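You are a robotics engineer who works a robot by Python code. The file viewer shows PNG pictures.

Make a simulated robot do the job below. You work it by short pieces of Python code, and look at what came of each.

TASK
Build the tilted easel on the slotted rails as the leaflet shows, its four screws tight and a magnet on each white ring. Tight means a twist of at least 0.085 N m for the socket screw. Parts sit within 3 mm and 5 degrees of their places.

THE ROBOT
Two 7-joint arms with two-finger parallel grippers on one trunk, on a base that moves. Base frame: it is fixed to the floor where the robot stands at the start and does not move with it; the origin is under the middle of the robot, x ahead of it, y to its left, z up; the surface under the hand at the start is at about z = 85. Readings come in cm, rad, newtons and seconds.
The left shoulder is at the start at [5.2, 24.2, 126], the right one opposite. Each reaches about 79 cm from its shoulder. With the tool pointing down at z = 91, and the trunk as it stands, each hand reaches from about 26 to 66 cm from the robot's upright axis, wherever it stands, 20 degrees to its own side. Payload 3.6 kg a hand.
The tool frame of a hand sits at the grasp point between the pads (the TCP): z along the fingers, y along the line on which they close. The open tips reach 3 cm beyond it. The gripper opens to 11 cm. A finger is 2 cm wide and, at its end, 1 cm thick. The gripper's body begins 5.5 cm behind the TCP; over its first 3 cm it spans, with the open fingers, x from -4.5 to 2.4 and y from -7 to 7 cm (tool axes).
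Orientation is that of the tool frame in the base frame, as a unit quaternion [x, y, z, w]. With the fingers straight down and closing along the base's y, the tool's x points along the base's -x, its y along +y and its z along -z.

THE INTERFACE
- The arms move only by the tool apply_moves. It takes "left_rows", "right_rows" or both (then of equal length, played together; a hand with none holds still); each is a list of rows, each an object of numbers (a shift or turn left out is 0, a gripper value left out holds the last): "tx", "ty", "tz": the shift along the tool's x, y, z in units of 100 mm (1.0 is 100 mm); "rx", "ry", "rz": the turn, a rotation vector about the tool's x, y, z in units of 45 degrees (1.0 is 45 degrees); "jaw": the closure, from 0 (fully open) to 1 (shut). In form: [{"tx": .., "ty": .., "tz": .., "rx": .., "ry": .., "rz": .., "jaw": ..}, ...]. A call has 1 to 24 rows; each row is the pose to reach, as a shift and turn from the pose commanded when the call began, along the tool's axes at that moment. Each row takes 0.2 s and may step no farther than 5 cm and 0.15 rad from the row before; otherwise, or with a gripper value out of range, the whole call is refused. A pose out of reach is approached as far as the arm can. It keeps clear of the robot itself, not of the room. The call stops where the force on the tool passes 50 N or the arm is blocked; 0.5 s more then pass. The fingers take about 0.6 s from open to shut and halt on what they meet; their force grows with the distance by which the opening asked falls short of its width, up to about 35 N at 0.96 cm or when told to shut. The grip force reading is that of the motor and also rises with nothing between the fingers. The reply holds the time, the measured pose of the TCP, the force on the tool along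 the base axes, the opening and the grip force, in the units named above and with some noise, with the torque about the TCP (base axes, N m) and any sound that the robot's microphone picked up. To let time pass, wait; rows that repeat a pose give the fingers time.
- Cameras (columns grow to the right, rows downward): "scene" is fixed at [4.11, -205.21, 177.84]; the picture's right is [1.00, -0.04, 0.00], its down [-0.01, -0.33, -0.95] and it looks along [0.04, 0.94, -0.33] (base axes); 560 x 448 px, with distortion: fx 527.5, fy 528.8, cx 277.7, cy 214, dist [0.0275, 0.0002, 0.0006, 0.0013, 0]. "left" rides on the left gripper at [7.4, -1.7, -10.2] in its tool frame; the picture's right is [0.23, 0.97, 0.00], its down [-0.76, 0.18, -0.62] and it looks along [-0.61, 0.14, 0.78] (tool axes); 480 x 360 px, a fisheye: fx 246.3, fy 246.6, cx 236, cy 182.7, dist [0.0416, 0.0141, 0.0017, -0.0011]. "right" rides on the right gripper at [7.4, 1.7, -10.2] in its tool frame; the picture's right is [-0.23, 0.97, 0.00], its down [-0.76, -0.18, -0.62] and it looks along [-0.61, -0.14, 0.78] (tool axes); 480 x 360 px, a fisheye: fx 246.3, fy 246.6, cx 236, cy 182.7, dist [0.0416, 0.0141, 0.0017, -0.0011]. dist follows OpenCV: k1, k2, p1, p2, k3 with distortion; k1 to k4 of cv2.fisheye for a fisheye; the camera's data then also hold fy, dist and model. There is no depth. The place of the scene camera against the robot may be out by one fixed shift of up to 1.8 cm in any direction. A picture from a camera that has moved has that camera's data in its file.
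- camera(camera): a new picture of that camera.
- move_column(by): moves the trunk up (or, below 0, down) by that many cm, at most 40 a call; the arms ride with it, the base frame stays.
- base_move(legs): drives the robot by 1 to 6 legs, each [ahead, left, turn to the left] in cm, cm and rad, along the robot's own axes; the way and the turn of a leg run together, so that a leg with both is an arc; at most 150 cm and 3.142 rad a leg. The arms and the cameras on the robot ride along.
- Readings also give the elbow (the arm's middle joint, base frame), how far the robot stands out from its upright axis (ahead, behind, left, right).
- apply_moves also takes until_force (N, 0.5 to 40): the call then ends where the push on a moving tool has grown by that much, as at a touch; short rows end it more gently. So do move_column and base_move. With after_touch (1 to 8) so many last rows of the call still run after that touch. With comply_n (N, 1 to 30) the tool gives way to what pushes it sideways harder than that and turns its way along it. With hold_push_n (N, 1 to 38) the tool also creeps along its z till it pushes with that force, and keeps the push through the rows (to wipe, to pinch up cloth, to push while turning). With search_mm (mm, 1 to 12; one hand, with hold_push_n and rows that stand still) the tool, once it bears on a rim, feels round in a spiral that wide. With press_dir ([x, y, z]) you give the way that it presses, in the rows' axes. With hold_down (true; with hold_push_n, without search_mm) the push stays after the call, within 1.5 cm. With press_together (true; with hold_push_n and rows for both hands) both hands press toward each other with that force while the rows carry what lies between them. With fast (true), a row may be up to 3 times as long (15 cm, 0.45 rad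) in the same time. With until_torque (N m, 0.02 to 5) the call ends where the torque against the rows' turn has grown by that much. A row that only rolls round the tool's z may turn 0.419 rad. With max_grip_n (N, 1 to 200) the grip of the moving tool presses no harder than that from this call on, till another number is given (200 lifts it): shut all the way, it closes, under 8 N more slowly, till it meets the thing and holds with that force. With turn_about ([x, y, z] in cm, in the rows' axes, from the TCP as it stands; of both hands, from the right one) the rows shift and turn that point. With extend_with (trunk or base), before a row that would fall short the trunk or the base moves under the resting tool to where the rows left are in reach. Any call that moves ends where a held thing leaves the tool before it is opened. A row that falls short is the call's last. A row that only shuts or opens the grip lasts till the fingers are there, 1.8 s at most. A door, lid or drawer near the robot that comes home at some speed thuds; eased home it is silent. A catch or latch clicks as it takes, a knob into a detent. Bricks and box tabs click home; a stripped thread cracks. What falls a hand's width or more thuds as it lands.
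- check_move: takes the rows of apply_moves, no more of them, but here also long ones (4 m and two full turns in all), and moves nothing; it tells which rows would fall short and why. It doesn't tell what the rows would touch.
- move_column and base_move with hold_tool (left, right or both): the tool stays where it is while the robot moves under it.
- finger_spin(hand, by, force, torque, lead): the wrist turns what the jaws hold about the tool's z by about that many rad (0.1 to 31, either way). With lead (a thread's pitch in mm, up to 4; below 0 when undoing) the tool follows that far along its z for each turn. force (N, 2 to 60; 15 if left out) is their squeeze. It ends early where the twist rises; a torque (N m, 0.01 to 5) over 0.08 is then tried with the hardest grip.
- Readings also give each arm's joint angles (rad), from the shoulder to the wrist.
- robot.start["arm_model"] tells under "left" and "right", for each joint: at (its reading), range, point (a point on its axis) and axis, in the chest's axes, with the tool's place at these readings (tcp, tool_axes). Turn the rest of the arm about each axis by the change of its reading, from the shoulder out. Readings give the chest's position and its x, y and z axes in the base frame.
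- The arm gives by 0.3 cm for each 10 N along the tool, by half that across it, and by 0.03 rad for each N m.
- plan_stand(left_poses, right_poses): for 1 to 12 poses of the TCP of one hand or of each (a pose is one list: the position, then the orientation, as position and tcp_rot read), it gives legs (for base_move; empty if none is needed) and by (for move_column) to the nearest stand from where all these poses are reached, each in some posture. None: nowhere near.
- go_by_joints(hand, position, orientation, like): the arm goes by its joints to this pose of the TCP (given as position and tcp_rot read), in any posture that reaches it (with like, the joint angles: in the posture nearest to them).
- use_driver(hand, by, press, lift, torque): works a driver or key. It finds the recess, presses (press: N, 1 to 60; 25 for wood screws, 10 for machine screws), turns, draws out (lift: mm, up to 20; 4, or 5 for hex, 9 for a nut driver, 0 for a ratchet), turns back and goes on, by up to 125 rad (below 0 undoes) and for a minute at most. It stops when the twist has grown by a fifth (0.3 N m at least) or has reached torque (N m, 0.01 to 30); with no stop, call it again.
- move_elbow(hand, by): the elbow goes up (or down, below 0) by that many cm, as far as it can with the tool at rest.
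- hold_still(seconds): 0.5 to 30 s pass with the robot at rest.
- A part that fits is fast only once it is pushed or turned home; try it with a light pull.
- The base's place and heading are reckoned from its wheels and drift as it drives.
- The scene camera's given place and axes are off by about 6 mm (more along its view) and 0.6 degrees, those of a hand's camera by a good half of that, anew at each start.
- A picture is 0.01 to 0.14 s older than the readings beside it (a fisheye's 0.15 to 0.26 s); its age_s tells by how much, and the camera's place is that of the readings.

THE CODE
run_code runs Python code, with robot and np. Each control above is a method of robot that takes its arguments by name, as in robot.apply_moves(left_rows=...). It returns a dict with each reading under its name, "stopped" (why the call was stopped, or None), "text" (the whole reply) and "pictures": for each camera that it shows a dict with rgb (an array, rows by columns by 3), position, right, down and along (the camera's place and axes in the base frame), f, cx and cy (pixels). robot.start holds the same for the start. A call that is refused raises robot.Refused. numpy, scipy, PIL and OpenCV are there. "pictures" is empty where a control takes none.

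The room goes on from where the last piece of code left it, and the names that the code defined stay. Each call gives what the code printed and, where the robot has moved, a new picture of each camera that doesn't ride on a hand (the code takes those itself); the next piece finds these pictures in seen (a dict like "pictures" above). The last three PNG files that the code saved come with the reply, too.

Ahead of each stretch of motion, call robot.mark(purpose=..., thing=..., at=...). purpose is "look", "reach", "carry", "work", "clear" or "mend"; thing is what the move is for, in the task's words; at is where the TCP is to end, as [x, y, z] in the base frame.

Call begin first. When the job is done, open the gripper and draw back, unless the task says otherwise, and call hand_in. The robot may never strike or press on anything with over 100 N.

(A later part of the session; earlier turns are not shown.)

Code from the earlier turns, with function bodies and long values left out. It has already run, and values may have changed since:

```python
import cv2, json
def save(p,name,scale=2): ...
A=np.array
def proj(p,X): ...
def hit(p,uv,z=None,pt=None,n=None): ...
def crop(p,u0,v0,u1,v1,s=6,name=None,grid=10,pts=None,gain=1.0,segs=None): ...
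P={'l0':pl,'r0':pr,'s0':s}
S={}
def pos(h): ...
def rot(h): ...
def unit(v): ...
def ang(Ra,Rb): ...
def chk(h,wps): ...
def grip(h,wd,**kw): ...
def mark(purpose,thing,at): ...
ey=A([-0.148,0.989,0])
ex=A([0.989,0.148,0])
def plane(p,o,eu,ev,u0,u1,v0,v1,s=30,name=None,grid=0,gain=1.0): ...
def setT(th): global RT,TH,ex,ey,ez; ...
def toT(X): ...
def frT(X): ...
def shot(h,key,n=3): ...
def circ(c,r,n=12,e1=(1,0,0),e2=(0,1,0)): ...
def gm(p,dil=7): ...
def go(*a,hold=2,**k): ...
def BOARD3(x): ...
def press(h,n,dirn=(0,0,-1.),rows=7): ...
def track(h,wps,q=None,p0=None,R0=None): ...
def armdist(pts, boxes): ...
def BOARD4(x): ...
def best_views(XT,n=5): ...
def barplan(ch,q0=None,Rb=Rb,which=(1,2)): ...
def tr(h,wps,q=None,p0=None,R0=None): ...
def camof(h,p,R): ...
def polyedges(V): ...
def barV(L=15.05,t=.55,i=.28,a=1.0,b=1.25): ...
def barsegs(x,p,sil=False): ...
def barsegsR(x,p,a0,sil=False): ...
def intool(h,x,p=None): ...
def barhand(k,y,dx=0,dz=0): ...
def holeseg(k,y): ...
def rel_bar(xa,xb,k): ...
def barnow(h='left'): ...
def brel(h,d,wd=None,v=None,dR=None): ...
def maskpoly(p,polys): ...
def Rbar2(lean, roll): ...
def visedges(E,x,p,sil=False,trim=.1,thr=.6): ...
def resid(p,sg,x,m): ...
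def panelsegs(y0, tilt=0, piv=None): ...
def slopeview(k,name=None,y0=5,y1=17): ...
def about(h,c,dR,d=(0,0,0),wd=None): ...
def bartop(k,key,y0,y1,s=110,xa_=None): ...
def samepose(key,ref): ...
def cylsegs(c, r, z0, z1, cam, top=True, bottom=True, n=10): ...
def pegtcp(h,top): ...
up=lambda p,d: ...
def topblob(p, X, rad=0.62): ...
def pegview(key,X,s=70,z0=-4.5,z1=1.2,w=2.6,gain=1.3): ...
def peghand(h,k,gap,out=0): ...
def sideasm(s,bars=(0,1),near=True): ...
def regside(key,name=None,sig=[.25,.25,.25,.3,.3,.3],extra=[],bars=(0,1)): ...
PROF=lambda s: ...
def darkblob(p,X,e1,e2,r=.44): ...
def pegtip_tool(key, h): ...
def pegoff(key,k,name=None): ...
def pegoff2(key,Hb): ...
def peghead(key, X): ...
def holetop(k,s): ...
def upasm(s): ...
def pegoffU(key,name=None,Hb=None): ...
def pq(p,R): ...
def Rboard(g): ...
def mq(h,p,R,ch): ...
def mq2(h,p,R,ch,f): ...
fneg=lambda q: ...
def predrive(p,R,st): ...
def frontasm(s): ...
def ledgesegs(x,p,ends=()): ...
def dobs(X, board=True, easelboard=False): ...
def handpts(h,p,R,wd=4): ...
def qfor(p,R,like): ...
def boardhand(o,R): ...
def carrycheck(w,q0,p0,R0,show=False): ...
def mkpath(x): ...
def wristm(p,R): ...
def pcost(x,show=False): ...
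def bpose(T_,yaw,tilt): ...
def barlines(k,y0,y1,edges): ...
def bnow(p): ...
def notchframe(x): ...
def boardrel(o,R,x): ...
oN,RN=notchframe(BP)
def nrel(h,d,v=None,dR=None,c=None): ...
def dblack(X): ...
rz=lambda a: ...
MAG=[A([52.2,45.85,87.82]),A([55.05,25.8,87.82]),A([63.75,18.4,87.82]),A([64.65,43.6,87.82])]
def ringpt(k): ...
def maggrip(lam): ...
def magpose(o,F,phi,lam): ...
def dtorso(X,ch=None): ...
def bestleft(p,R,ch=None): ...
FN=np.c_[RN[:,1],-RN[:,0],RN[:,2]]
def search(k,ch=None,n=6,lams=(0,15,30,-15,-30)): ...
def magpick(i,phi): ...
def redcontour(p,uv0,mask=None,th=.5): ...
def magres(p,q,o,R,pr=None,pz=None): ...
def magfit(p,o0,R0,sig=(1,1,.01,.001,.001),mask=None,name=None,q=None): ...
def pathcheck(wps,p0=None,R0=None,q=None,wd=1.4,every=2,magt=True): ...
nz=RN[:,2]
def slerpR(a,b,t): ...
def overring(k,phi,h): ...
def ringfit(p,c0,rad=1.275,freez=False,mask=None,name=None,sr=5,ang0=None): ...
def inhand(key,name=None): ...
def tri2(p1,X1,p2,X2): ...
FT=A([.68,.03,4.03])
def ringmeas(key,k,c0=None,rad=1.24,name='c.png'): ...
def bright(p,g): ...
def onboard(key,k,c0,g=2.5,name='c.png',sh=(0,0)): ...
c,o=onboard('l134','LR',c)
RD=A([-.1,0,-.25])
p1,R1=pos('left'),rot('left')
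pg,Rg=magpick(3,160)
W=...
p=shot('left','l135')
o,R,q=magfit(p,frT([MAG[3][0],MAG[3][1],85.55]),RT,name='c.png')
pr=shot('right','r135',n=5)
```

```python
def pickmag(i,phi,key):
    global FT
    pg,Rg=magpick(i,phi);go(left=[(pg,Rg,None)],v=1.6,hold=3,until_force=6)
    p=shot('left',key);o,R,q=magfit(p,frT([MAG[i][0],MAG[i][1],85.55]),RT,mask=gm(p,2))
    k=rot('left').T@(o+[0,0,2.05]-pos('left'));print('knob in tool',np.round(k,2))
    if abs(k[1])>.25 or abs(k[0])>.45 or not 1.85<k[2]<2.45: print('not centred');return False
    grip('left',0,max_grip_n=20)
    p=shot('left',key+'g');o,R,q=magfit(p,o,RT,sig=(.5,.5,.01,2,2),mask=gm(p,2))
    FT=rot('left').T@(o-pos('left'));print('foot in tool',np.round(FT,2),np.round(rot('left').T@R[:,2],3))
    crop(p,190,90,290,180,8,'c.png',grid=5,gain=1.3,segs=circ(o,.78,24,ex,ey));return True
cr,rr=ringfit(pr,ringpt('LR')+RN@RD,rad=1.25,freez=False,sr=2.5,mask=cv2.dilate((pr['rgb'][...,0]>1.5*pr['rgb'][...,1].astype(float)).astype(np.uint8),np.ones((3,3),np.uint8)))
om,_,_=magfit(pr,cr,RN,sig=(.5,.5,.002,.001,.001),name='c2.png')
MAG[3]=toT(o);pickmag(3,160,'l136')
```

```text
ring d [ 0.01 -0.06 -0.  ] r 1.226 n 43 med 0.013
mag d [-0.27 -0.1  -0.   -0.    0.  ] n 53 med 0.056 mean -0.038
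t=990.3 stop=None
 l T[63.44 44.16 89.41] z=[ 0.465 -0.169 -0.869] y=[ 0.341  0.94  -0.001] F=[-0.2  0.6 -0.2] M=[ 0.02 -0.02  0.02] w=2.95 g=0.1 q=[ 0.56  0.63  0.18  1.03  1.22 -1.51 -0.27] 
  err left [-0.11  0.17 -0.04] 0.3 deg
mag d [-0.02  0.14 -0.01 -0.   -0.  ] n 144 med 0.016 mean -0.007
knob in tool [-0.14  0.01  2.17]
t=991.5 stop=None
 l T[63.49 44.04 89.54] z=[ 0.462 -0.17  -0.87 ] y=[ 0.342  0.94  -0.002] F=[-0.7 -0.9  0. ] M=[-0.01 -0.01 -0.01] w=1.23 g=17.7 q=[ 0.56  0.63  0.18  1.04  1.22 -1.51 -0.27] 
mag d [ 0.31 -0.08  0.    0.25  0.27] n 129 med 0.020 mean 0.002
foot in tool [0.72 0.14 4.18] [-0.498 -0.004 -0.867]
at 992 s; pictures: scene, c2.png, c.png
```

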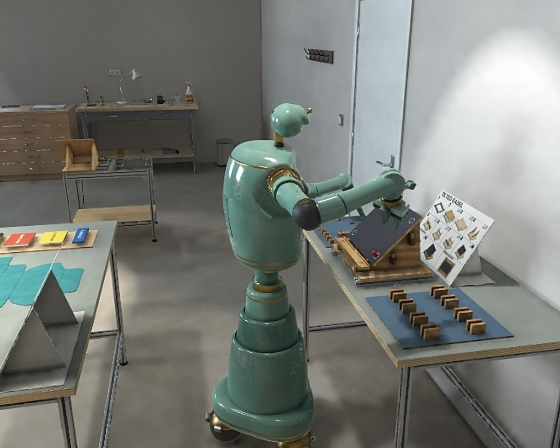

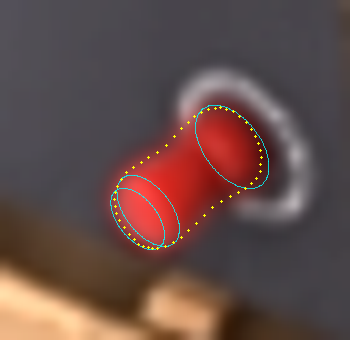

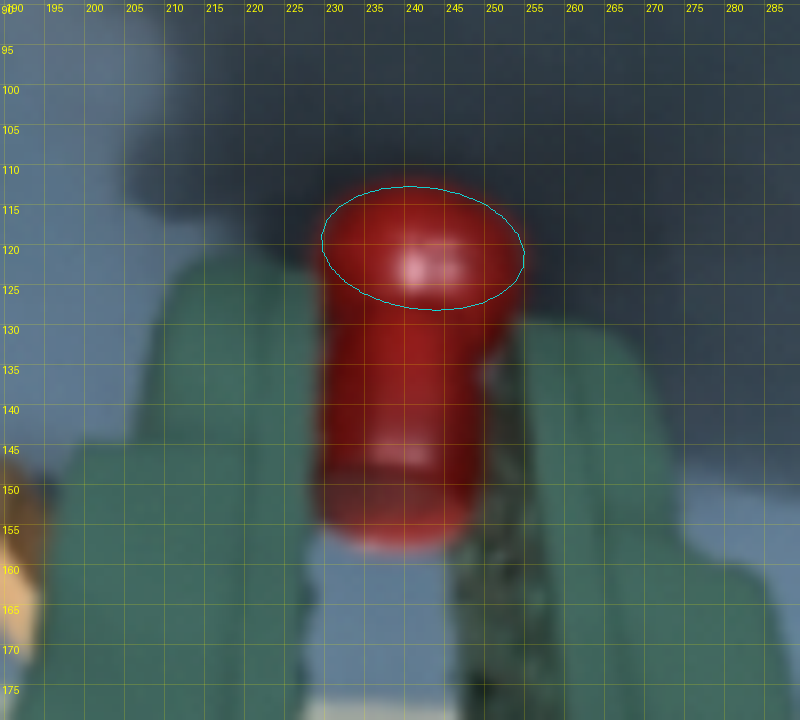

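```python
def sight(p,c):
    d=(p['position']-c)@RN;return unit(d[:2]),np.degrees(np.arctan2(d[2],np.hypot(*d[:2])))
c1,o1=onboard('l134','LR',ringpt('LR')+RN@RD,name=None)
M=[];b=[]
for p_,c_,o_ in[(P['l134'],c1,o1),(P['r135'],cr,om)]:
    s,e=sight(p_,c_);l=A([-s[1],s[0]]);d=((o_-c_)@RN)[:2];print(s,e,'lat %.2f toward cam %.2f'%(d@l,d@s));M.append(l);b.append(d@l)
print('centre from sideways parts',np.linalg.solve(A(M),A(b)))
plane(P['r135'],cr,RN[:,0],RN[:,1],-5,2.5,-4,2.5,120,'c2.png',grid=.5,gain=1.3)
crop(P['l136'],215,100,270,165,14,'c.png',grid=5,gain=1.3)
```

```text
ring d [ 0.03 -0.03  0.15] r 1.240 n 55 med 0.012
ring vs model [-0.07 -0.03 -0.1 ] foot-ring [ 0.18  0.01 -0.32] foot seen on face [-0.19  0.24 -0.  ]
mag d [-0.02  0.01 -0.   -0.   -0.  ] n 143 med 0.029 mean -0.014
magnet-ring [-0.02  0.01 -0.  ]
[-0.842  0.54 ] 35.689890880837936 lat -0.00 toward cam 0.02
[0.721 0.693] 35.23153629482277 lat 0.11 toward cam -0.26
centre from sideways parts [-0.097  0.063]
at 992 s; pictures: c2.png, c.png
```

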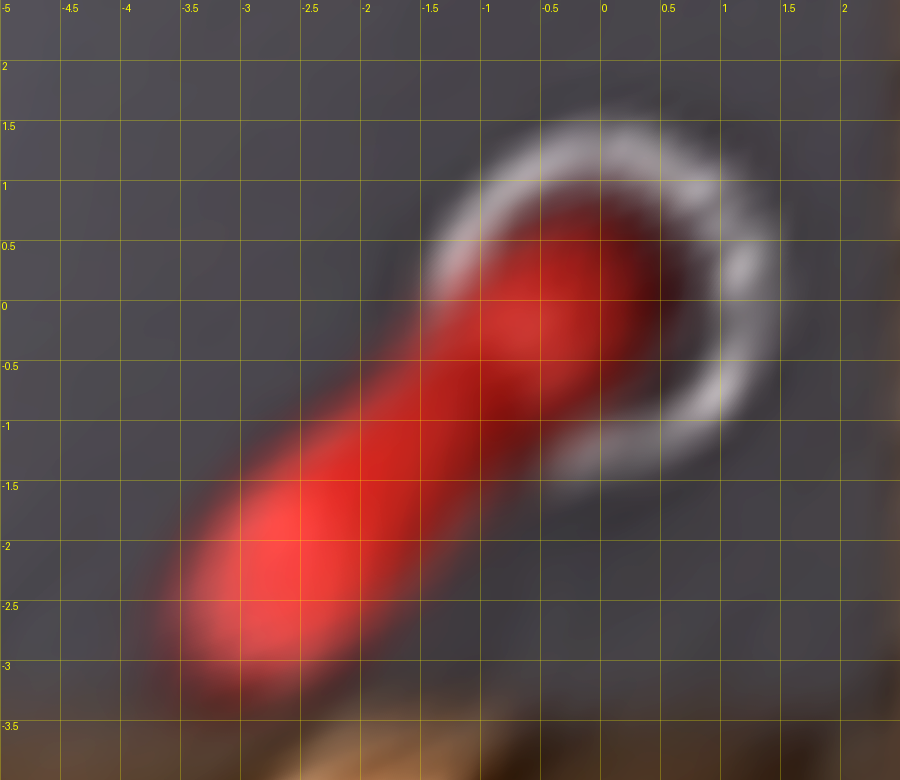

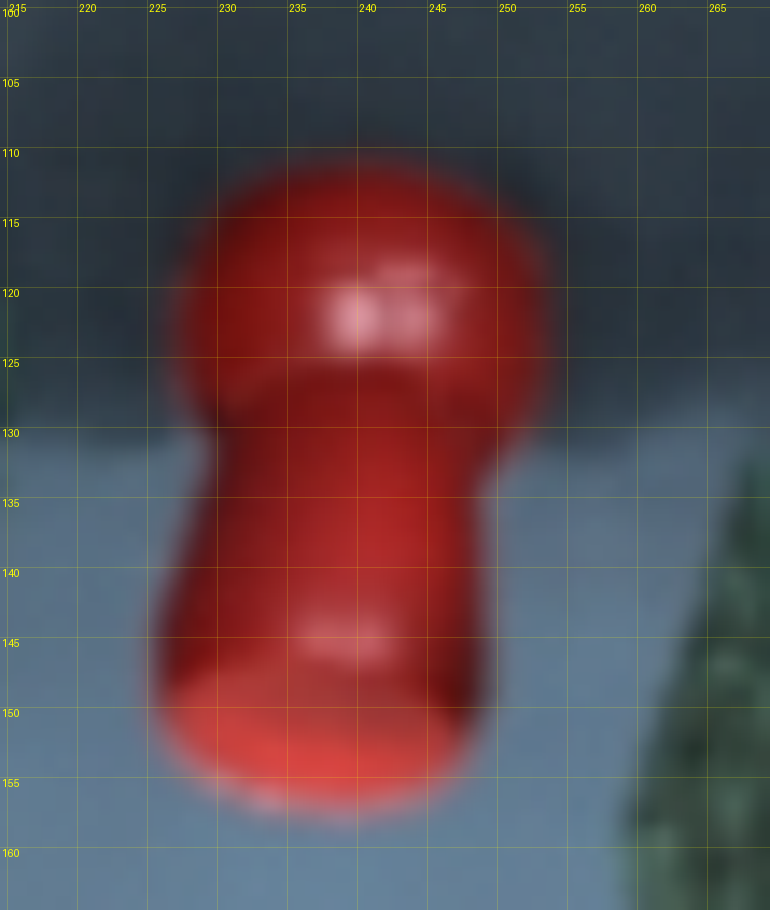

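```python
def setFT(key,depth=None):
    global FT
    p=P[key];cam=p['tR'].T@(p['position']-p['tp']);ax=A([.5,0,.866]);d=FT-cam
    FT=cam+d*((depth-cam@ax)/(d@ax));print('FT',np.round(FT,2))
D0=A([.68,.03,4.03])@A([.5,0,.866]);setFT('l136g',D0+.04)
p1,R1=pos('left'),rot('left')
ph,Rp=overring('UR',80,1.2);ph=ph+RN@RD
W=[(p1+[0,0,4],R1,None,2.5),(frT([58,28,106]),slerpR(R1,Rp,.25),None),(frT([54,8,118]),slerpR(R1,Rp,.55),None),(ph+nz*4+ey*6,slerpR(R1,Rp,.95),None),(ph,Rp,None,2)]
print(np.degrees(ang(R1,Rp)));qq=pathcheck(W,every=3);chk('left',W)
X=handpts('left',ph,Rp);Y=handpts('right',pos('right'),rot('right'));print('to right hand',np.linalg.norm(X[:,None]-Y[None],axis=2).min())
```

```text
FT [0.79 0.12 4.01]
90.72752459044595
0 [63.5 44.  92. ] e0.0 m1.05 [ 0.6  0.6  0.2  1.1  1.3 -1.6 -0.2] table 2.5 blk 35.8 tors 45.3 | arm blk 37.9 tors 26.9
3 [61.7 38.7 97.7] e0.0 m1.03 [ 0.4  0.7  0.2  1.5  1.4 -1.8  0. ] table 8.3 blk 29.6 tors 40.3 | arm blk 38.1 tors 26.2
6 [ 59.3  31.9 103. ] e0.0 m0.71 [ 0.4  0.7  0.1  1.8  1.4 -1.9  0.2] table 13.6 blk 22.9 tors 34.4 | arm blk 34.1 tors 26.0
9 [ 57.4  24.8 107.9] e0.0 m0.49 [ 0.5  0.7  0.   2.   1.5 -2.   0.3] table 18.6 blk 17.3 tors 28.9 | arm blk 30.5 tors 26.6
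12 [ 55.9  17.3 112.4] e0.0 m0.35 [ 0.7  0.7 -0.2  2.2  1.6 -2.2  0.5] peg1 13.6 blk 10.7 tors 23.0 | arm blk 28.1 tors 26.8
15 [ 54.4   9.8 116.9] e0.0 m0.30 [ 0.9  0.6 -0.4  2.2  1.7 -2.3  0.6] panel1 9.3 blk 6.1 tors 17.7 | arm blk 27.9 tors 23.7
18 [ 53.1   1.3 117.5] e0.0 m0.32 [ 1.   0.4 -0.6  2.2  1.6 -2.3  0.6] panel1 5.7 blk 4.5 tors 13.6 | arm blk 24.6 tors 20.0
21 [ 52.   -7.5 116.7] e0.0 m0.42 [ 1.   0.2 -0.7  2.1  1.4 -2.3  0.4] panel1 9.4 blk 4.7 tors 11.0 | arm blk 20.4 tors 17.7
24 [ 50.9 -16.3 116. ] e0.0 m0.41 [ 1.   0.  -0.9  1.9  1.2 -2.1  0.2] panel-1 8.1 blk 4.9 tors 10.2 | arm blk 17.6 tors 16.7
27 [ 52.8 -21.6 113.9] e0.0 m0.32 [ 1.1 -0.1 -0.9  1.7  1.  -1.8 -0. ] panel-1 3.3 blk 2.0 tors 13.4 | arm blk 16.7 tors 17.5
28 [ 53.6 -23.3 113.1] e0.0 m0.29 [ 1.1 -0.1 -1.   1.6  1.  -1.8 -0.1] panel-1 2.2 blk 0.9 tors 14.7 | arm blk 16.6 tors 17.6
left 15 rows: every row is in reach
to right hand 19.771627612916195
at 992 s; pictures: scene
```

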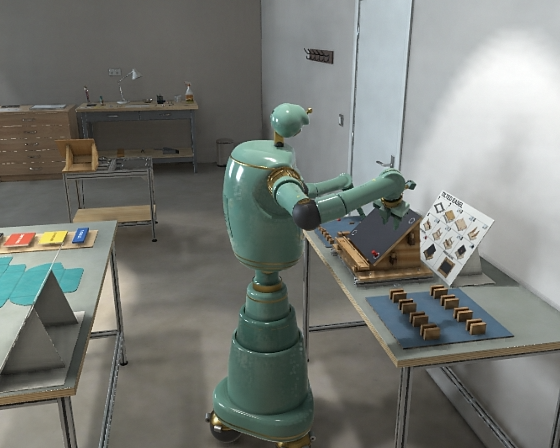

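```python
mark('carry','magnet',ph-nz*1.2)
go(left=W,v=4.3,hold=3)
p=shot('left','l137',n=4);save(p,'c2.png')
c,f=ringmeas('l137','UR',rad=1.26)
```

```text
t=997.3 stop=None
 l T[ 53.48 -23.06 113.  ] z=[ 0.542 -0.502 -0.675] y=[ 0.695 -0.184  0.695] F=[ 0.4  0.1 -0.1] M=[-0.   -0.02 -0.01] w=1.23 g=17.9 q=[ 1.1  -0.1  -0.98  1.61  0.97 -1.76 -0.1 ] 
  err left [-0.09  0.24 -0.1 ] 0.2 deg
ring d [ 0.11  0.   -0.2 ] r 1.260 n 57 med 0.005
ring vs model [ 0.01  0.   -0.45] foot-ring [-0.34 -0.15  1.4 ] foot seen on face [ 1.57 -0.22  0.  ]
at 997 s; pictures: scene, c2.png, c.png
```

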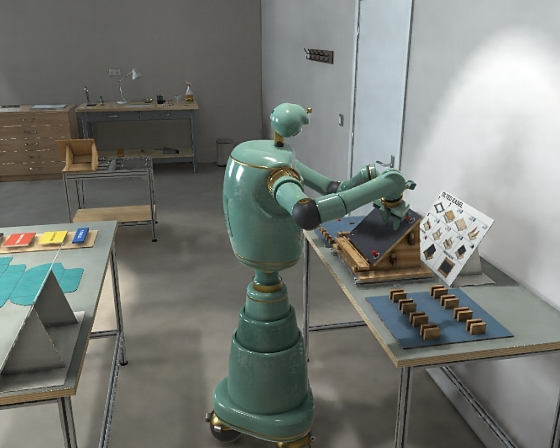

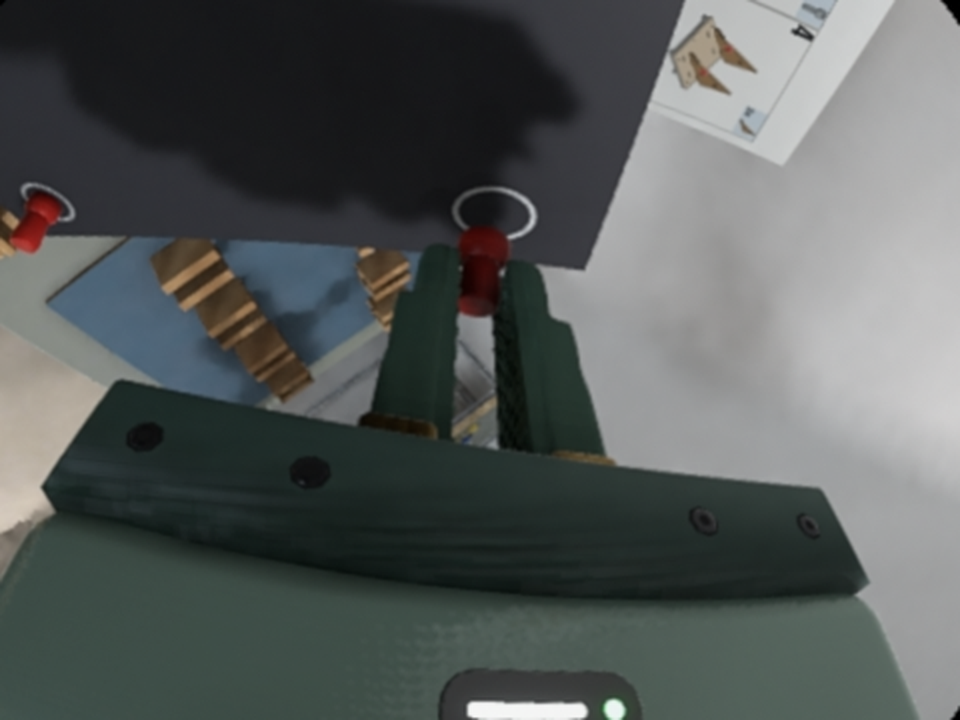

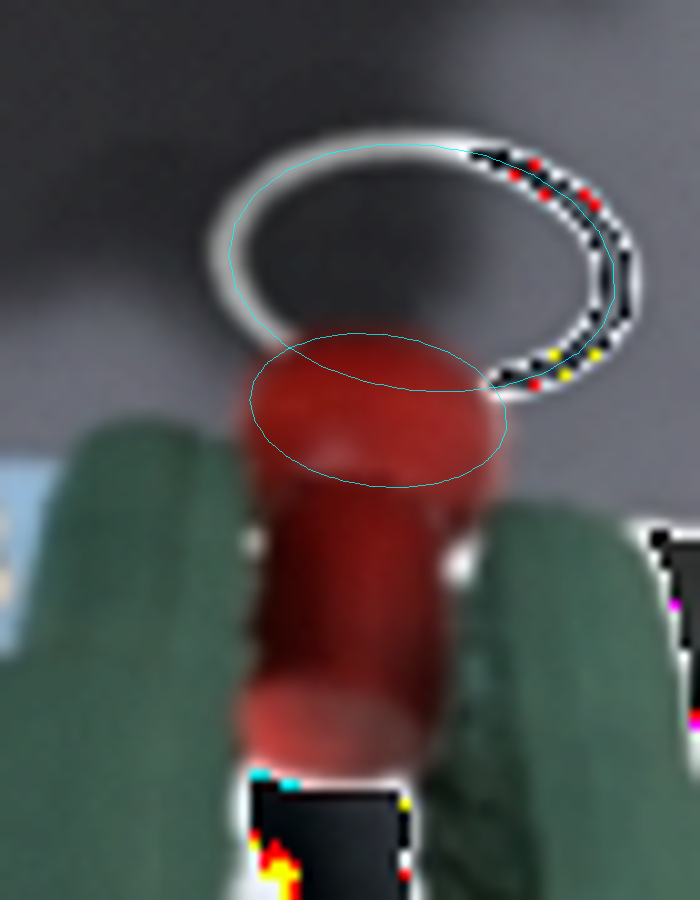

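```python
def ringmeas(key,k,c0=None,rad=1.26,name='c.png'):
    p=P[key];c0=ringpt(k)+RN@RD if c0 is None else c0;f=p['tp']+p['tR']@FT
    im=p['rgb'].astype(float);m=(gm(p,2)>0)|(cv2.dilate(((im[...,0]>1.5*im[...,1]+8)&(im[...,0]>1.5*im[...,2]+8)).astype(np.uint8),np.ones((3,3),np.uint8))>0)
    c,r=ringfit(p,c0,rad=rad,freez=True,mask=m.astype(np.uint8),sr=4)
    print('ring vs model',np.round((c-ringpt(k))@RN,2),'foot-ring',np.round((f-c)@RN,2),'foot seen on face',np.round((hit(p,proj(p,f),pt=c,n=nz)-c)@RN,2))
    if name: crop(p,205,80,275,170,10,name,grid=0,gain=1.8,segs=circ(f,.78,24,RN[:,0],RN[:,1])+circ(c,rad*np.cos(np.pi/24),24,RN[:,0],RN[:,1]))
    return c,f
FT=FT+[0,-.04,0]
go(left=[nrel('left',[.41,.29,-.95])],v=.7,hold=3,until_force=4)
shot('left','l138',n=4);c,f=ringmeas('l138','UR',c)
```

```text
t=998.5 stop=None
 l T[ 54.32 -23.54 112.61] z=[ 0.541 -0.502 -0.675] y=[ 0.697 -0.182  0.693] F=[ 0.3 -0.1  0.4] M=[ 0.01 -0.   -0.01] w=1.23 g=17.2 q=[ 1.1  -0.11 -0.98  1.57  0.95 -1.71 -0.13] 
  err left [-0.03 -0.06  0.07] 0.2 deg
ring d [0.09 0.   0.14] r 1.260 n 55 med 0.008
ring vs model [ 0.1   0.   -0.31] foot-ring [0.05 0.12 0.38] foot seen on face [ 0.57  0.1  -0.  ]
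at 999 s; pictures: scene, c.png
```

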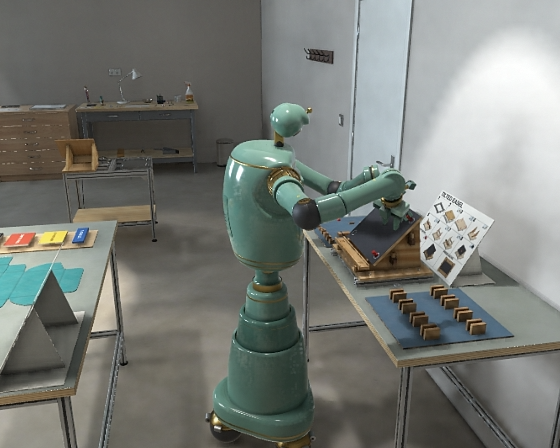

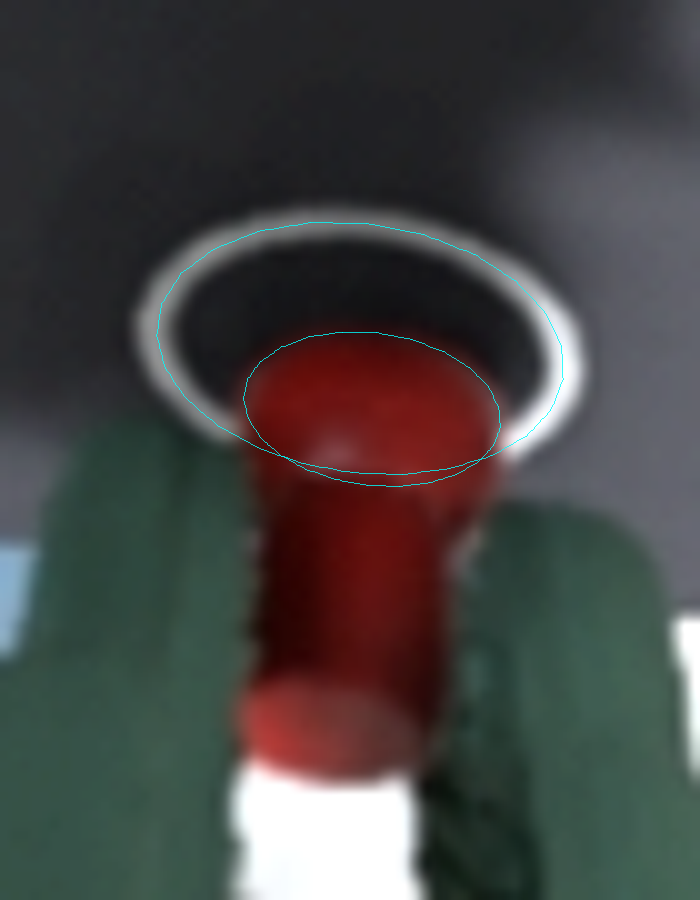

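```python
go(left=[nrel('left',[.07,0,-.7])],v=.2,hold=2,until_force=3.5,ease=False)
p=shot('left','l139',n=5);c,f=ringmeas('l139','UR',c,name=None)
plane(p,c,RN[:,0],RN[:,1],-2.5,2.5,-2.5,2.5,160,'c2.png',grid=.5,gain=2.2)
print(np.round(A(S['left_wrist_force'])@RN,1))
```

```text
t=999.8 stop=stopped in row 4 (left hand): the force on the tool changed by as much as was asked; the commanded pose now lies on the row's line, as far along as the tool got
 l T[ 54.53 -23.67 112.43] z=[ 0.541 -0.501 -0.675] y=[ 0.696 -0.184  0.694] F=[ 0.4  1.5 -0.3] M=[ 0.01  0.03 -0.02] w=1.22 g=18.2 q=[ 1.1  -0.11 -0.98  1.56  0.95 -1.7  -0.14] stopped in row 4 (left hand): the force on the tool changed by as much as was asked; the commanded pose now lies on the row's line, as far along as the tool got
  err left [-0.28 -0.05  0.32] 0.1 deg
ring d [ 0.1  -0.06  0.05] r 1.260 n 47 med 0.005
ring vs model [ 0.2  -0.06 -0.26] foot-ring [0.07 0.21 0.06] foot seen on face [0.15 0.2  0.  ]
[-1.5  0.  -0.4]
at 1000 s; pictures: scene, c2.png
```

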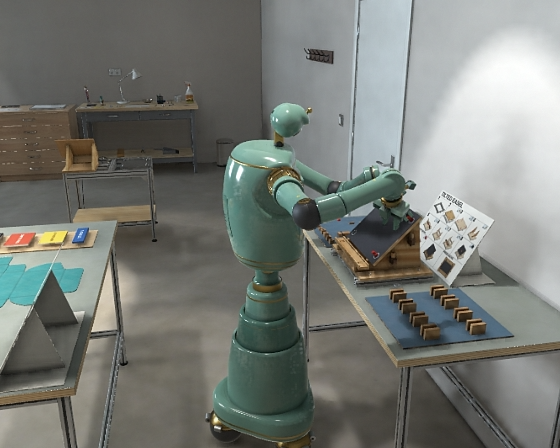

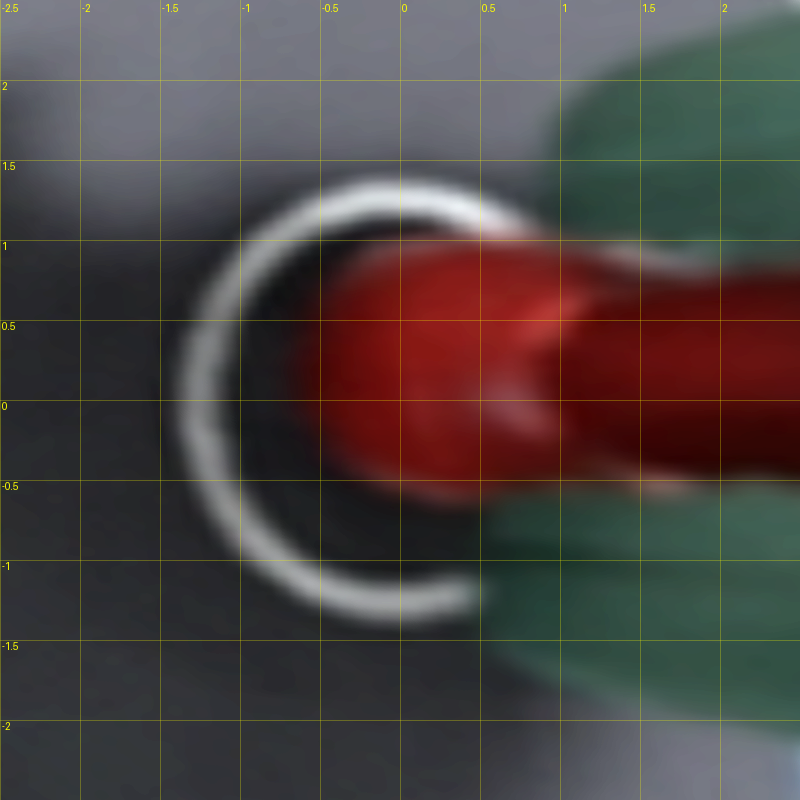

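```python
go(left=[nrel('left',[0,-.14,-.17])],v=.12,hold=3,until_force=6,ease=False)
p=shot('left','l140',n=5);c,f=ringmeas('l140','UR',c,name=None)
plane(p,c,RN[:,0],RN[:,1],-2.5,2.5,-2.5,2.5,160,'c2.png',grid=.5,gain=2.2)
print(np.round(A(S['left_wrist_force'])@RN,1),np.round(A(S['left_mean force'])@RN,1))
```

```text
t=1001.0 stop=None
 l T[ 54.36 -23.64 112.24] z=[ 0.54  -0.503 -0.675] y=[ 0.696 -0.184  0.694] F=[-1.6 -0.5  2.8] M=[-0.   -0.02 -0.01] w=1.22 g=17.9 q=[ 1.1  -0.11 -0.98  1.56  0.94 -1.7  -0.14] 
  err left [-0.19  0.03  0.02] 0.1 deg
ring d [-0.07 -0.02 -0.01] r 1.260 n 52 med 0.007
ring vs model [ 0.13 -0.07 -0.27] foot-ring [ 0.12 -0.03  0.05] foot seen on face [ 0.2  -0.04  0.  ]
[0.6 0.8 3.1] [-0.4  0.3  2.6]
at 1001 s; pictures: scene, c2.png
```

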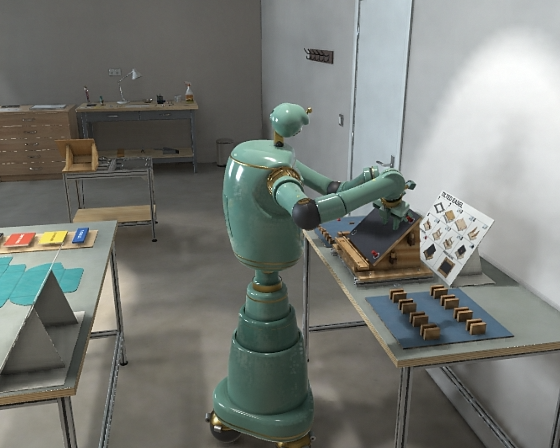

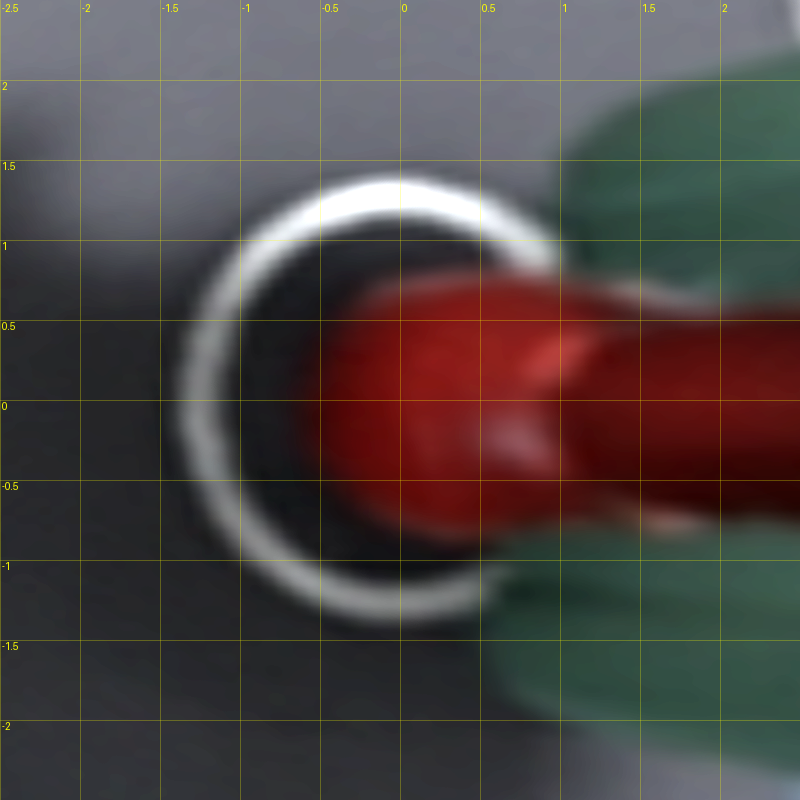

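```python
go(left=[nrel('left',[-.08,.13,0])],v=.12,hold=3,until_force=6,ease=False)
p=shot('left','l141',n=5);c,f=ringmeas('l141','UR',c,name=None)
plane(p,c,RN[:,0],RN[:,1],-2.5,2.5,-2.5,2.5,160,'c2.png',grid=.5,gain=2.2)
print(np.round(A(S['left_wrist_force'])@RN,1),np.round(A(S['left_mean force'])@RN,1))
```

```text
t=1002.4 stop=None
 l T[ 54.5  -23.43 112.4 ] z=[ 0.54  -0.503 -0.675] y=[ 0.697 -0.184  0.694] F=[-1.6 -0.2  1.4] M=[-0.02  0.04 -0.06] w=1.22 g=18.1 q=[ 1.1  -0.1  -0.98  1.56  0.95 -1.7  -0.14] 
  err left [0.05 0.13 0.07] 0.1 deg
ring d [-0.2   0.08  0.05] r 1.260 n 49 med 0.006
ring vs model [-0.07  0.01 -0.22] foot-ring [0.1  0.09 0.02] foot seen on face [ 0.13  0.09 -0.  ]
[ 0.3 -0.1  2.1] [ 0.4 -0.6  2.1]
at 1002 s; pictures: scene, c2.png
```

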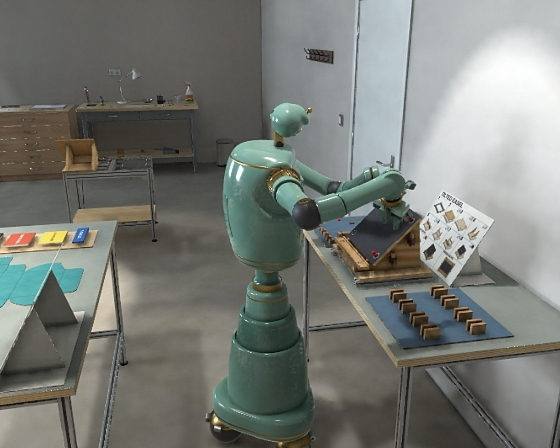

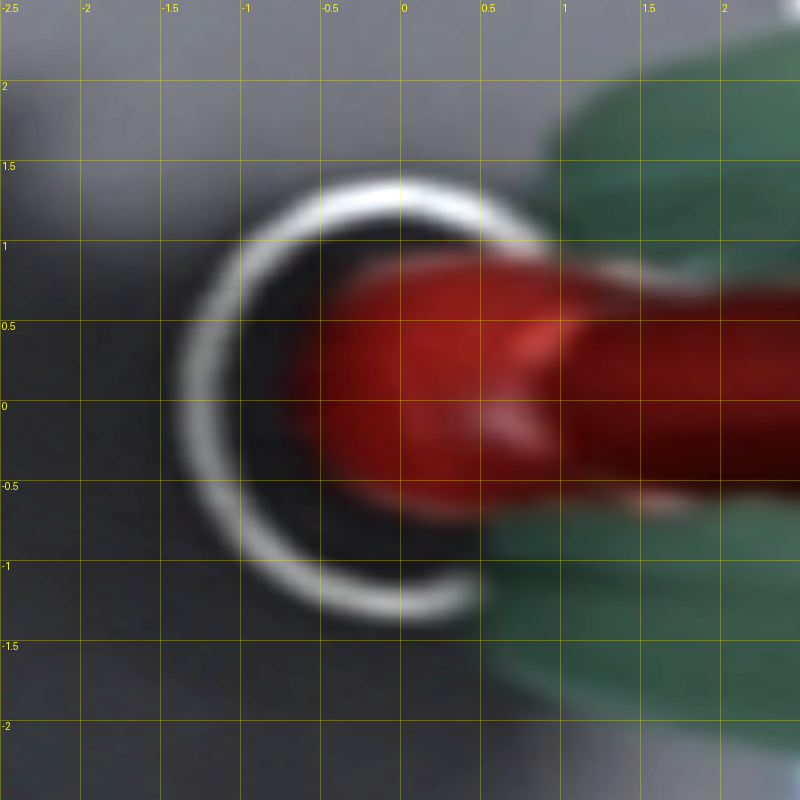

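```python
mark('clear','magnet',pos('left')+nz*3.5)
grip('left',2.9)
shot('left','l142',n=6);c,o=onboard('l142','UR',c,g=1.8)
plane(P['l142'],c,RN[:,0],RN[:,1],-2.5,2.5,-2.5,2.5,160,'c2.png',grid=.5,gain=2.2)
p1,R1=pos('left'),rot('left')
pg,Rg=magpick(0,120)
W=[(p1+nz*3.5,R1,None,2),(frT([52,-10,116.5]),slerpR(R1,Rg,.15),None),(frT([52,10,116]),slerpR(R1,Rg,.45),None),(pg+[0,0,9]-ey*6,slerpR(R1,Rg,.92),None),(pg+[0,0,3.2],Rg,None,2.5)]
print(np.degrees(ang(R1,Rg)));qq=pathcheck(W,every=3,wd=2.9,magt=False)
```

```text
t=1002.9 stop=None
 l T[ 54.58 -23.54 112.25] z=[ 0.54  -0.504 -0.674] y=[ 0.696 -0.184  0.694] F=[-0.6  0.4 -1.2] M=[ 0.03 -0.01 -0.02] w=2.94 g=0.1 q=[ 1.1  -0.1  -0.98  1.56  0.95 -1.7  -0.14] 
ring d [ 0.22 -0.06 -0.1 ] r 1.260 n 55 med 0.005
ring vs model [ 0.15 -0.05 -0.32] foot-ring [-0.    0.11 -0.04] foot seen on face [-0.06  0.11 -0.  ]
mag d [ 0.14 -0.07 -0.    0.   -0.  ] n 146 med 0.021 mean -0.016
magnet-ring [ 0.14 -0.07 -0.  ]
59.93032148538193
0 [ 53.2 -23.5 113.6] e0.0 m0.29 [ 1.1 -0.1 -1.   1.6  1.  -1.8 -0.1] panel-1 3.7 blk 2.4 tors 14.4 | arm blk 16.9 tors 17.6
3 [ 52.1 -17.2 115.6] e0.0 m0.41 [ 1.1  0.  -0.9  1.8  1.2 -2.   0.1] panel-1 7.3 blk 4.5 tors 12.0 | arm blk 17.5 tors 17.9
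6 [ 52.   -8.5 116.5] e0.0 m0.47 [ 1.   0.2 -0.7  2.   1.4 -2.2  0.2] panel1 10.4 blk 5.1 tors 12.1 | arm blk 20.4 tors 19.0
9 [ 52.    0.2 116.2] e0.0 m0.35 [ 1.   0.4 -0.6  2.2  1.6 -2.2  0.3] panel1 6.1 blk 4.8 tors 14.4 | arm blk 24.5 tors 21.1
12 [ 52.    8.9 116. ] e0.0 m0.31 [ 0.9  0.7 -0.4  2.2  1.8 -2.1  0.3] panel1 9.3 blk 6.2 tors 18.4 | arm blk 28.2 tors 24.7
15 [ 51.9  16.6 112.2] e0.0 m0.34 [ 0.6  0.8 -0.2  2.2  1.9 -2.1  0.1] bar1 14.0 blk 11.0 tors 23.1 | arm blk 30.3 tors 27.8
18 [ 51.8  24.2 107.9] e0.0 m0.44 [ 0.4  0.8  0.1  2.1  1.9 -2.  -0.1] table 18.7 blk 17.4 tors 28.4 | arm blk 34.0 tors 28.6
21 [ 51.8  31.8 103.6] e0.0 m0.63 [ 0.2  0.8  0.2  1.9  1.9 -2.  -0.3] table 14.6 blk 24.7 tors 33.4 | arm blk 39.1 tors 28.2
24 [51.7 39.4 99.3] e0.0 m0.84 [ 0.2  0.8  0.3  1.6  1.9 -2.  -0.4] table 10.4 blk 32.3 tors 38.5 | arm blk 45.1 tors 28.2
27 [51.7 45.1 94.3] e0.0 m0.84 [ 0.2  0.8  0.3  1.3  1.9 -2.  -0.6] table 5.7 blk 38.2 tors 42.8 | arm blk 45.6 tors 28.0
28 [51.7 46.8 92.6] e0.0 m0.85 [ 0.3  0.8  0.3  1.2  1.8 -2.  -0.7] table 4.0 blk 40.1 tors 44.4 | arm blk 45.1 tors 28.1
at 1003 s; pictures: scene, c.png, c2.png
```

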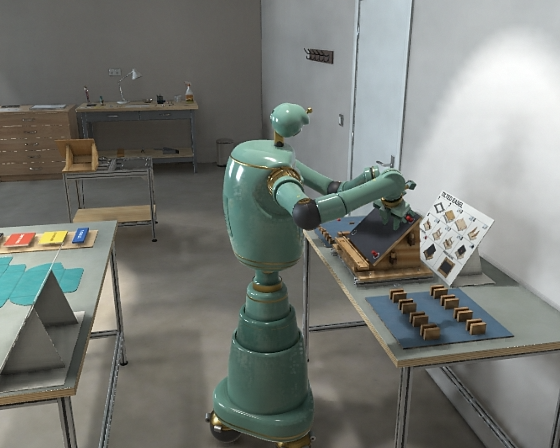

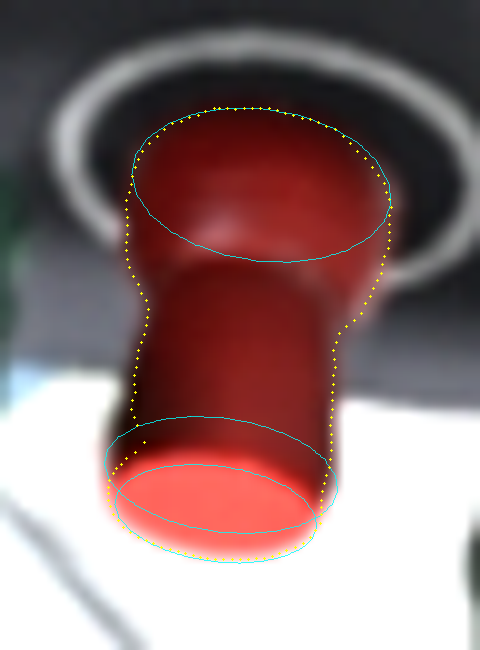

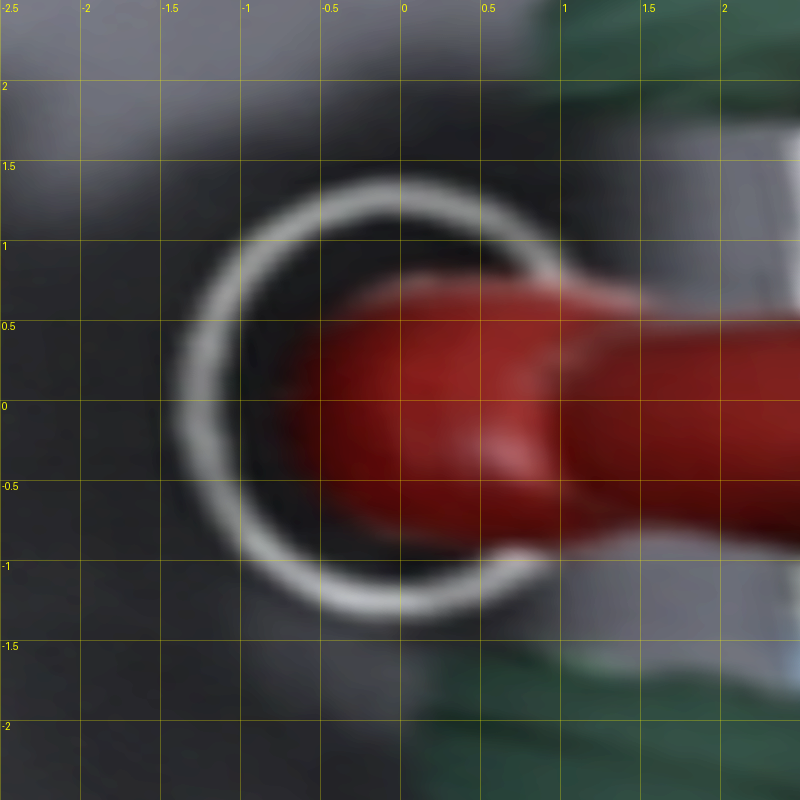

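```python
mark('reach','magnet',pg)
go(left=W,v=4.3,hold=3)
p=shot('left','l143');save(p,'c2.png')
o,R,q=magfit(p,frT([MAG[0][0],MAG[0][1],85.55]),RT,name='c.png');print(toT(o))
```

```text
t=1008.5 stop=None
 l T[51.85 46.79 92.84] z=[ 0.255 -0.43  -0.866] y=[0.867 0.498 0.008] F=[-0.9 -0.4 -0.1] M=[-0.    0.03 -0.04] w=2.94 g=0.0 q=[ 0.28  0.83  0.33  1.2   1.85 -1.99 -0.72] 
  err left [ 0.2  -0.01  0.19] 0.5 deg
mag d [-0.16  0.02 -0.   -0.   -0.  ] n 122 med 0.022 mean -0.011
[52.036 45.865 85.547]
at 1009 s; pictures: scene, c2.png, c.png
```

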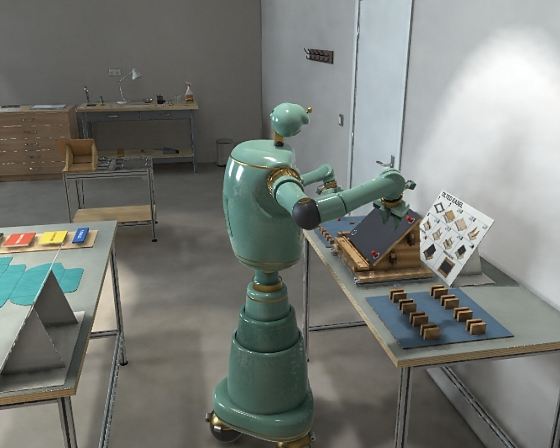

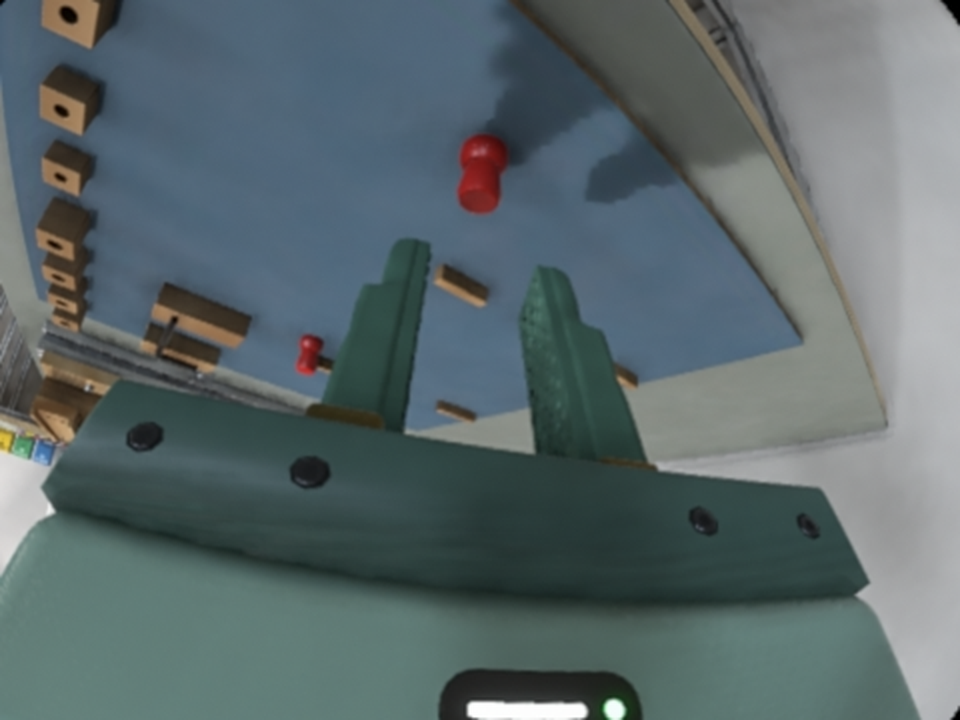

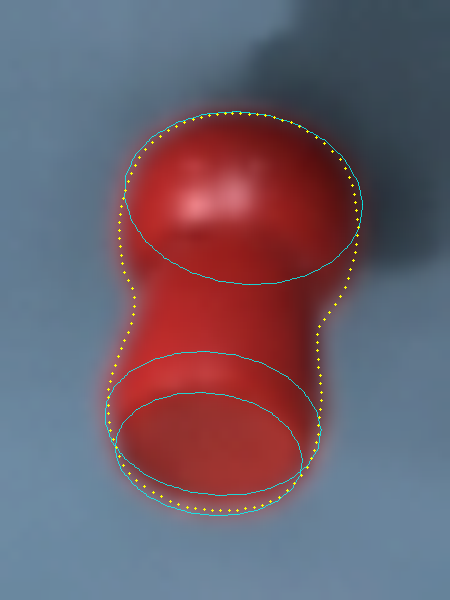

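```python
MAG[0]=toT(o)
if pickmag(0,120,'l144'):
    print('heights',toT(P['l144']['tp'])[2],toT(P['l144g']['tp'])[2])
    setFT('l144g',D0+.04+(toT(P['l144']['tp'])[2]+toT(P['l144g']['tp'])[2])/2-89.47)
    p1,R1=pos('left'),rot('left')
    for phi in(-20,0):
        ph,Rp=overring('LL',phi,1.1);ph=ph+RN@RD
        W=[(p1+[0,0,4],R1,None,2.5),(frT([50,28,103]),slerpR(R1,Rp,.4),None),(ph+nz*4+ey*7+RN[:,1]*2,slerpR(R1,Rp,.93),None),(ph,Rp,None,2)]
        print(phi,np.degrees(ang(R1,Rp)));qq=pathcheck(W,every=3)
```

```text
t=1010.6 stop=None
 l T[51.57 46.78 89.51] z=[ 0.247 -0.429 -0.869] y=[0.868 0.497 0.001] F=[-0.   0.4  0.3] M=[0.01 0.01 0.  ] w=2.94 g=0.1 q=[ 0.28  0.78  0.32  1.13  1.77 -1.93 -0.83] 
  err left [ 0.08 -0.03  0.06] 0.4 deg
mag d [ 0.04  0.01 -0.01 -0.    0.  ] n 144 med 0.015 mean -0.013
knob in tool [ 0.04 -0.01  2.18]
t=1012.0 stop=None
 l T[51.6  46.79 89.5 ] z=[ 0.246 -0.429 -0.869] y=[0.868 0.497 0.001] F=[0.4 0.5 0.2] M=[ 0.01 -0.02  0.04] w=1.24 g=19.5 q=[ 0.29  0.78  0.32  1.12  1.77 -1.93 -0.83] 
mag d [ 0.09 -0.06 -0.   -2.28  0.5 ] n 134 med 0.016 mean -0.021
foot in tool [0.98 0.   4.  ] [-0.468  0.028 -0.883]
heights 89.50783248931637 89.49889665393567
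FT [ 1.01 -0.01  3.93]
-20 143.5878301846042
0 [51.6 46.8 91.9] e0.0 m0.89 [ 0.3  0.8  0.3  1.2  1.8 -2.  -0.8] table 2.4 blk 40.2 tors 44.5 | arm blk 45.2 tors 28.1
3 [51.2 42.5 95.7] e0.0 m0.79 [ 0.2  0.9  0.3  1.4  1.9 -2.1 -0.7] table 6.1 blk 35.9 tors 40.9 | arm blk 45.6 tors 28.4
6 [50.8 37.1 98.4] e0.0 m0.70 [ 0.3  0.9  0.1  1.6  2.  -2.2 -0.6] table 8.8 blk 30.8 tors 37.1 | arm blk 41.1 tors 28.9
9 [ 50.3  31.6 101.2] e0.0 m0.61 [ 0.4  0.9 -0.   1.8  2.  -2.2 -0.6] table 11.6 blk 24.3 tors 33.8 | arm blk 35.2 tors 29.6
12 [ 49.2  26.6 103.1] e0.0 m0.51 [ 0.5  0.9 -0.2  2.   2.1 -2.4 -0.6] table 13.5 blk 18.8 tors 30.0 | arm blk 30.1 tors 30.0
15 [ 47.   22.2 103.4] e0.0 m0.40 [ 0.6  0.9 -0.4  2.1  2.1 -2.5 -0.6] table 13.9 blk 14.0 tors 25.2 | arm blk 26.3 tors 28.4
18 [ 44.8  17.9 103.8] e0.0 m0.28 [ 0.7  0.9 -0.6  2.2  2.2 -2.6 -0.5] ledge 14.2 blk 11.3 tors 20.4 | arm blk 23.9 tors 24.8
21 [ 42.5  13.6 104.1] e0.0 m0.17 [ 0.9  0.8 -0.9  2.3  2.2 -2.7 -0.5] ledge 10.5 blk 8.7 tors 14.3 | arm blk 23.2 tors 19.6
24 [ 40.3   9.2 104.4] e0.0 m0.08 [ 1.1  0.7 -1.2  2.4  2.3 -2.8 -0.4] torso 8.0 blk 6.3 tors 8.5 | arm blk 24.4 tors 14.5
27 [ 40.5   4.4 102.2] e0.0 m0.03 [ 1.1  0.5 -1.3  2.3  2.2 -2.8 -0.4] ledge 4.9 blk 2.9 tors 6.9 | arm blk 21.8 tors 13.1
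29 [ 41.2   1.2 100.3] e0.0 m0.03 [ 1.1  0.4 -1.3  2.2  2.1 -2.8 -0.5] panel1 2.3 blk 0.9 tors 7.0 | arm blk 19.4 tors 13.2
0 125.4103934185513
0 [51.6 46.8 91.9] e0.0 m0.89 [ 0.3  0.8  0.3  1.2  1.8 -2.  -0.8] table 2.4 blk 40.2 tors 44.5 | arm blk 45.2 tors 28.1
3 [51.2 41.9 96. ] e0.0 m0.80 [ 0.2  0.8  0.3  1.5  1.9 -2.1 -0.7] table 6.4 blk 35.3 tors 40.3 | arm blk 45.5 tors 28.2
6 [50.7 35.7 99.1] e0.0 m0.73 [ 0.2  0.9  0.2  1.7  2.  -2.1 -0.6] table 9.5 blk 29.6 tors 36.0 | arm blk 40.2 tors 28.6
9 [ 50.1  29.5 102.3] e0.0 m0.61 [ 0.3  0.9 -0.   1.9  2.  -2.2 -0.6] table 12.7 blk 22.6 tors 32.2 | arm blk 34.2 tors 29.4
12 [ 48.   24.3 103.3] e0.0 m0.44 [ 0.4  0.9 -0.2  2.1  2.  -2.3 -0.6] table 13.8 blk 17.2 tors 27.2 | arm blk 29.8 tors 28.9
15 [ 45.5  19.4 103.7] e0.0 m0.28 [ 0.5  0.9 -0.4  2.2  2.  -2.4 -0.6] table 14.2 blk 12.9 tors 22.0 | arm blk 26.6 tors 26.2
18 [ 42.9  14.6 104.1] e0.0 m0.16 [ 0.7  0.8 -0.6  2.3  2.1 -2.5 -0.5] ledge 11.3 blk 9.0 tors 16.7 | arm blk 24.9 tors 21.3
21 [ 40.4   9.7 104.5] e0.0 m0.09 [ 0.9  0.7 -0.9  2.4  2.1 -2.6 -0.4] ledge 8.4 blk 6.4 tors 10.3 | arm blk 25.1 tors 15.8
24 [ 40.6   4.8 102.3] e0.0 m0.13 [ 0.9  0.5 -1.   2.3  2.  -2.7 -0.4] ledge 5.0 blk 2.8 tors 8.4 | arm blk 22.4 tors 14.0
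26 [ 41.2   1.6 100.3] e0.0 m0.08 [ 0.8  0.4 -1.1  2.2  1.9 -2.8 -0.5] panel1 2.3 blk 0.9 tors 8.3 | arm blk 20.0 tors 14.0
at 1012 s; pictures: scene, c.png
```

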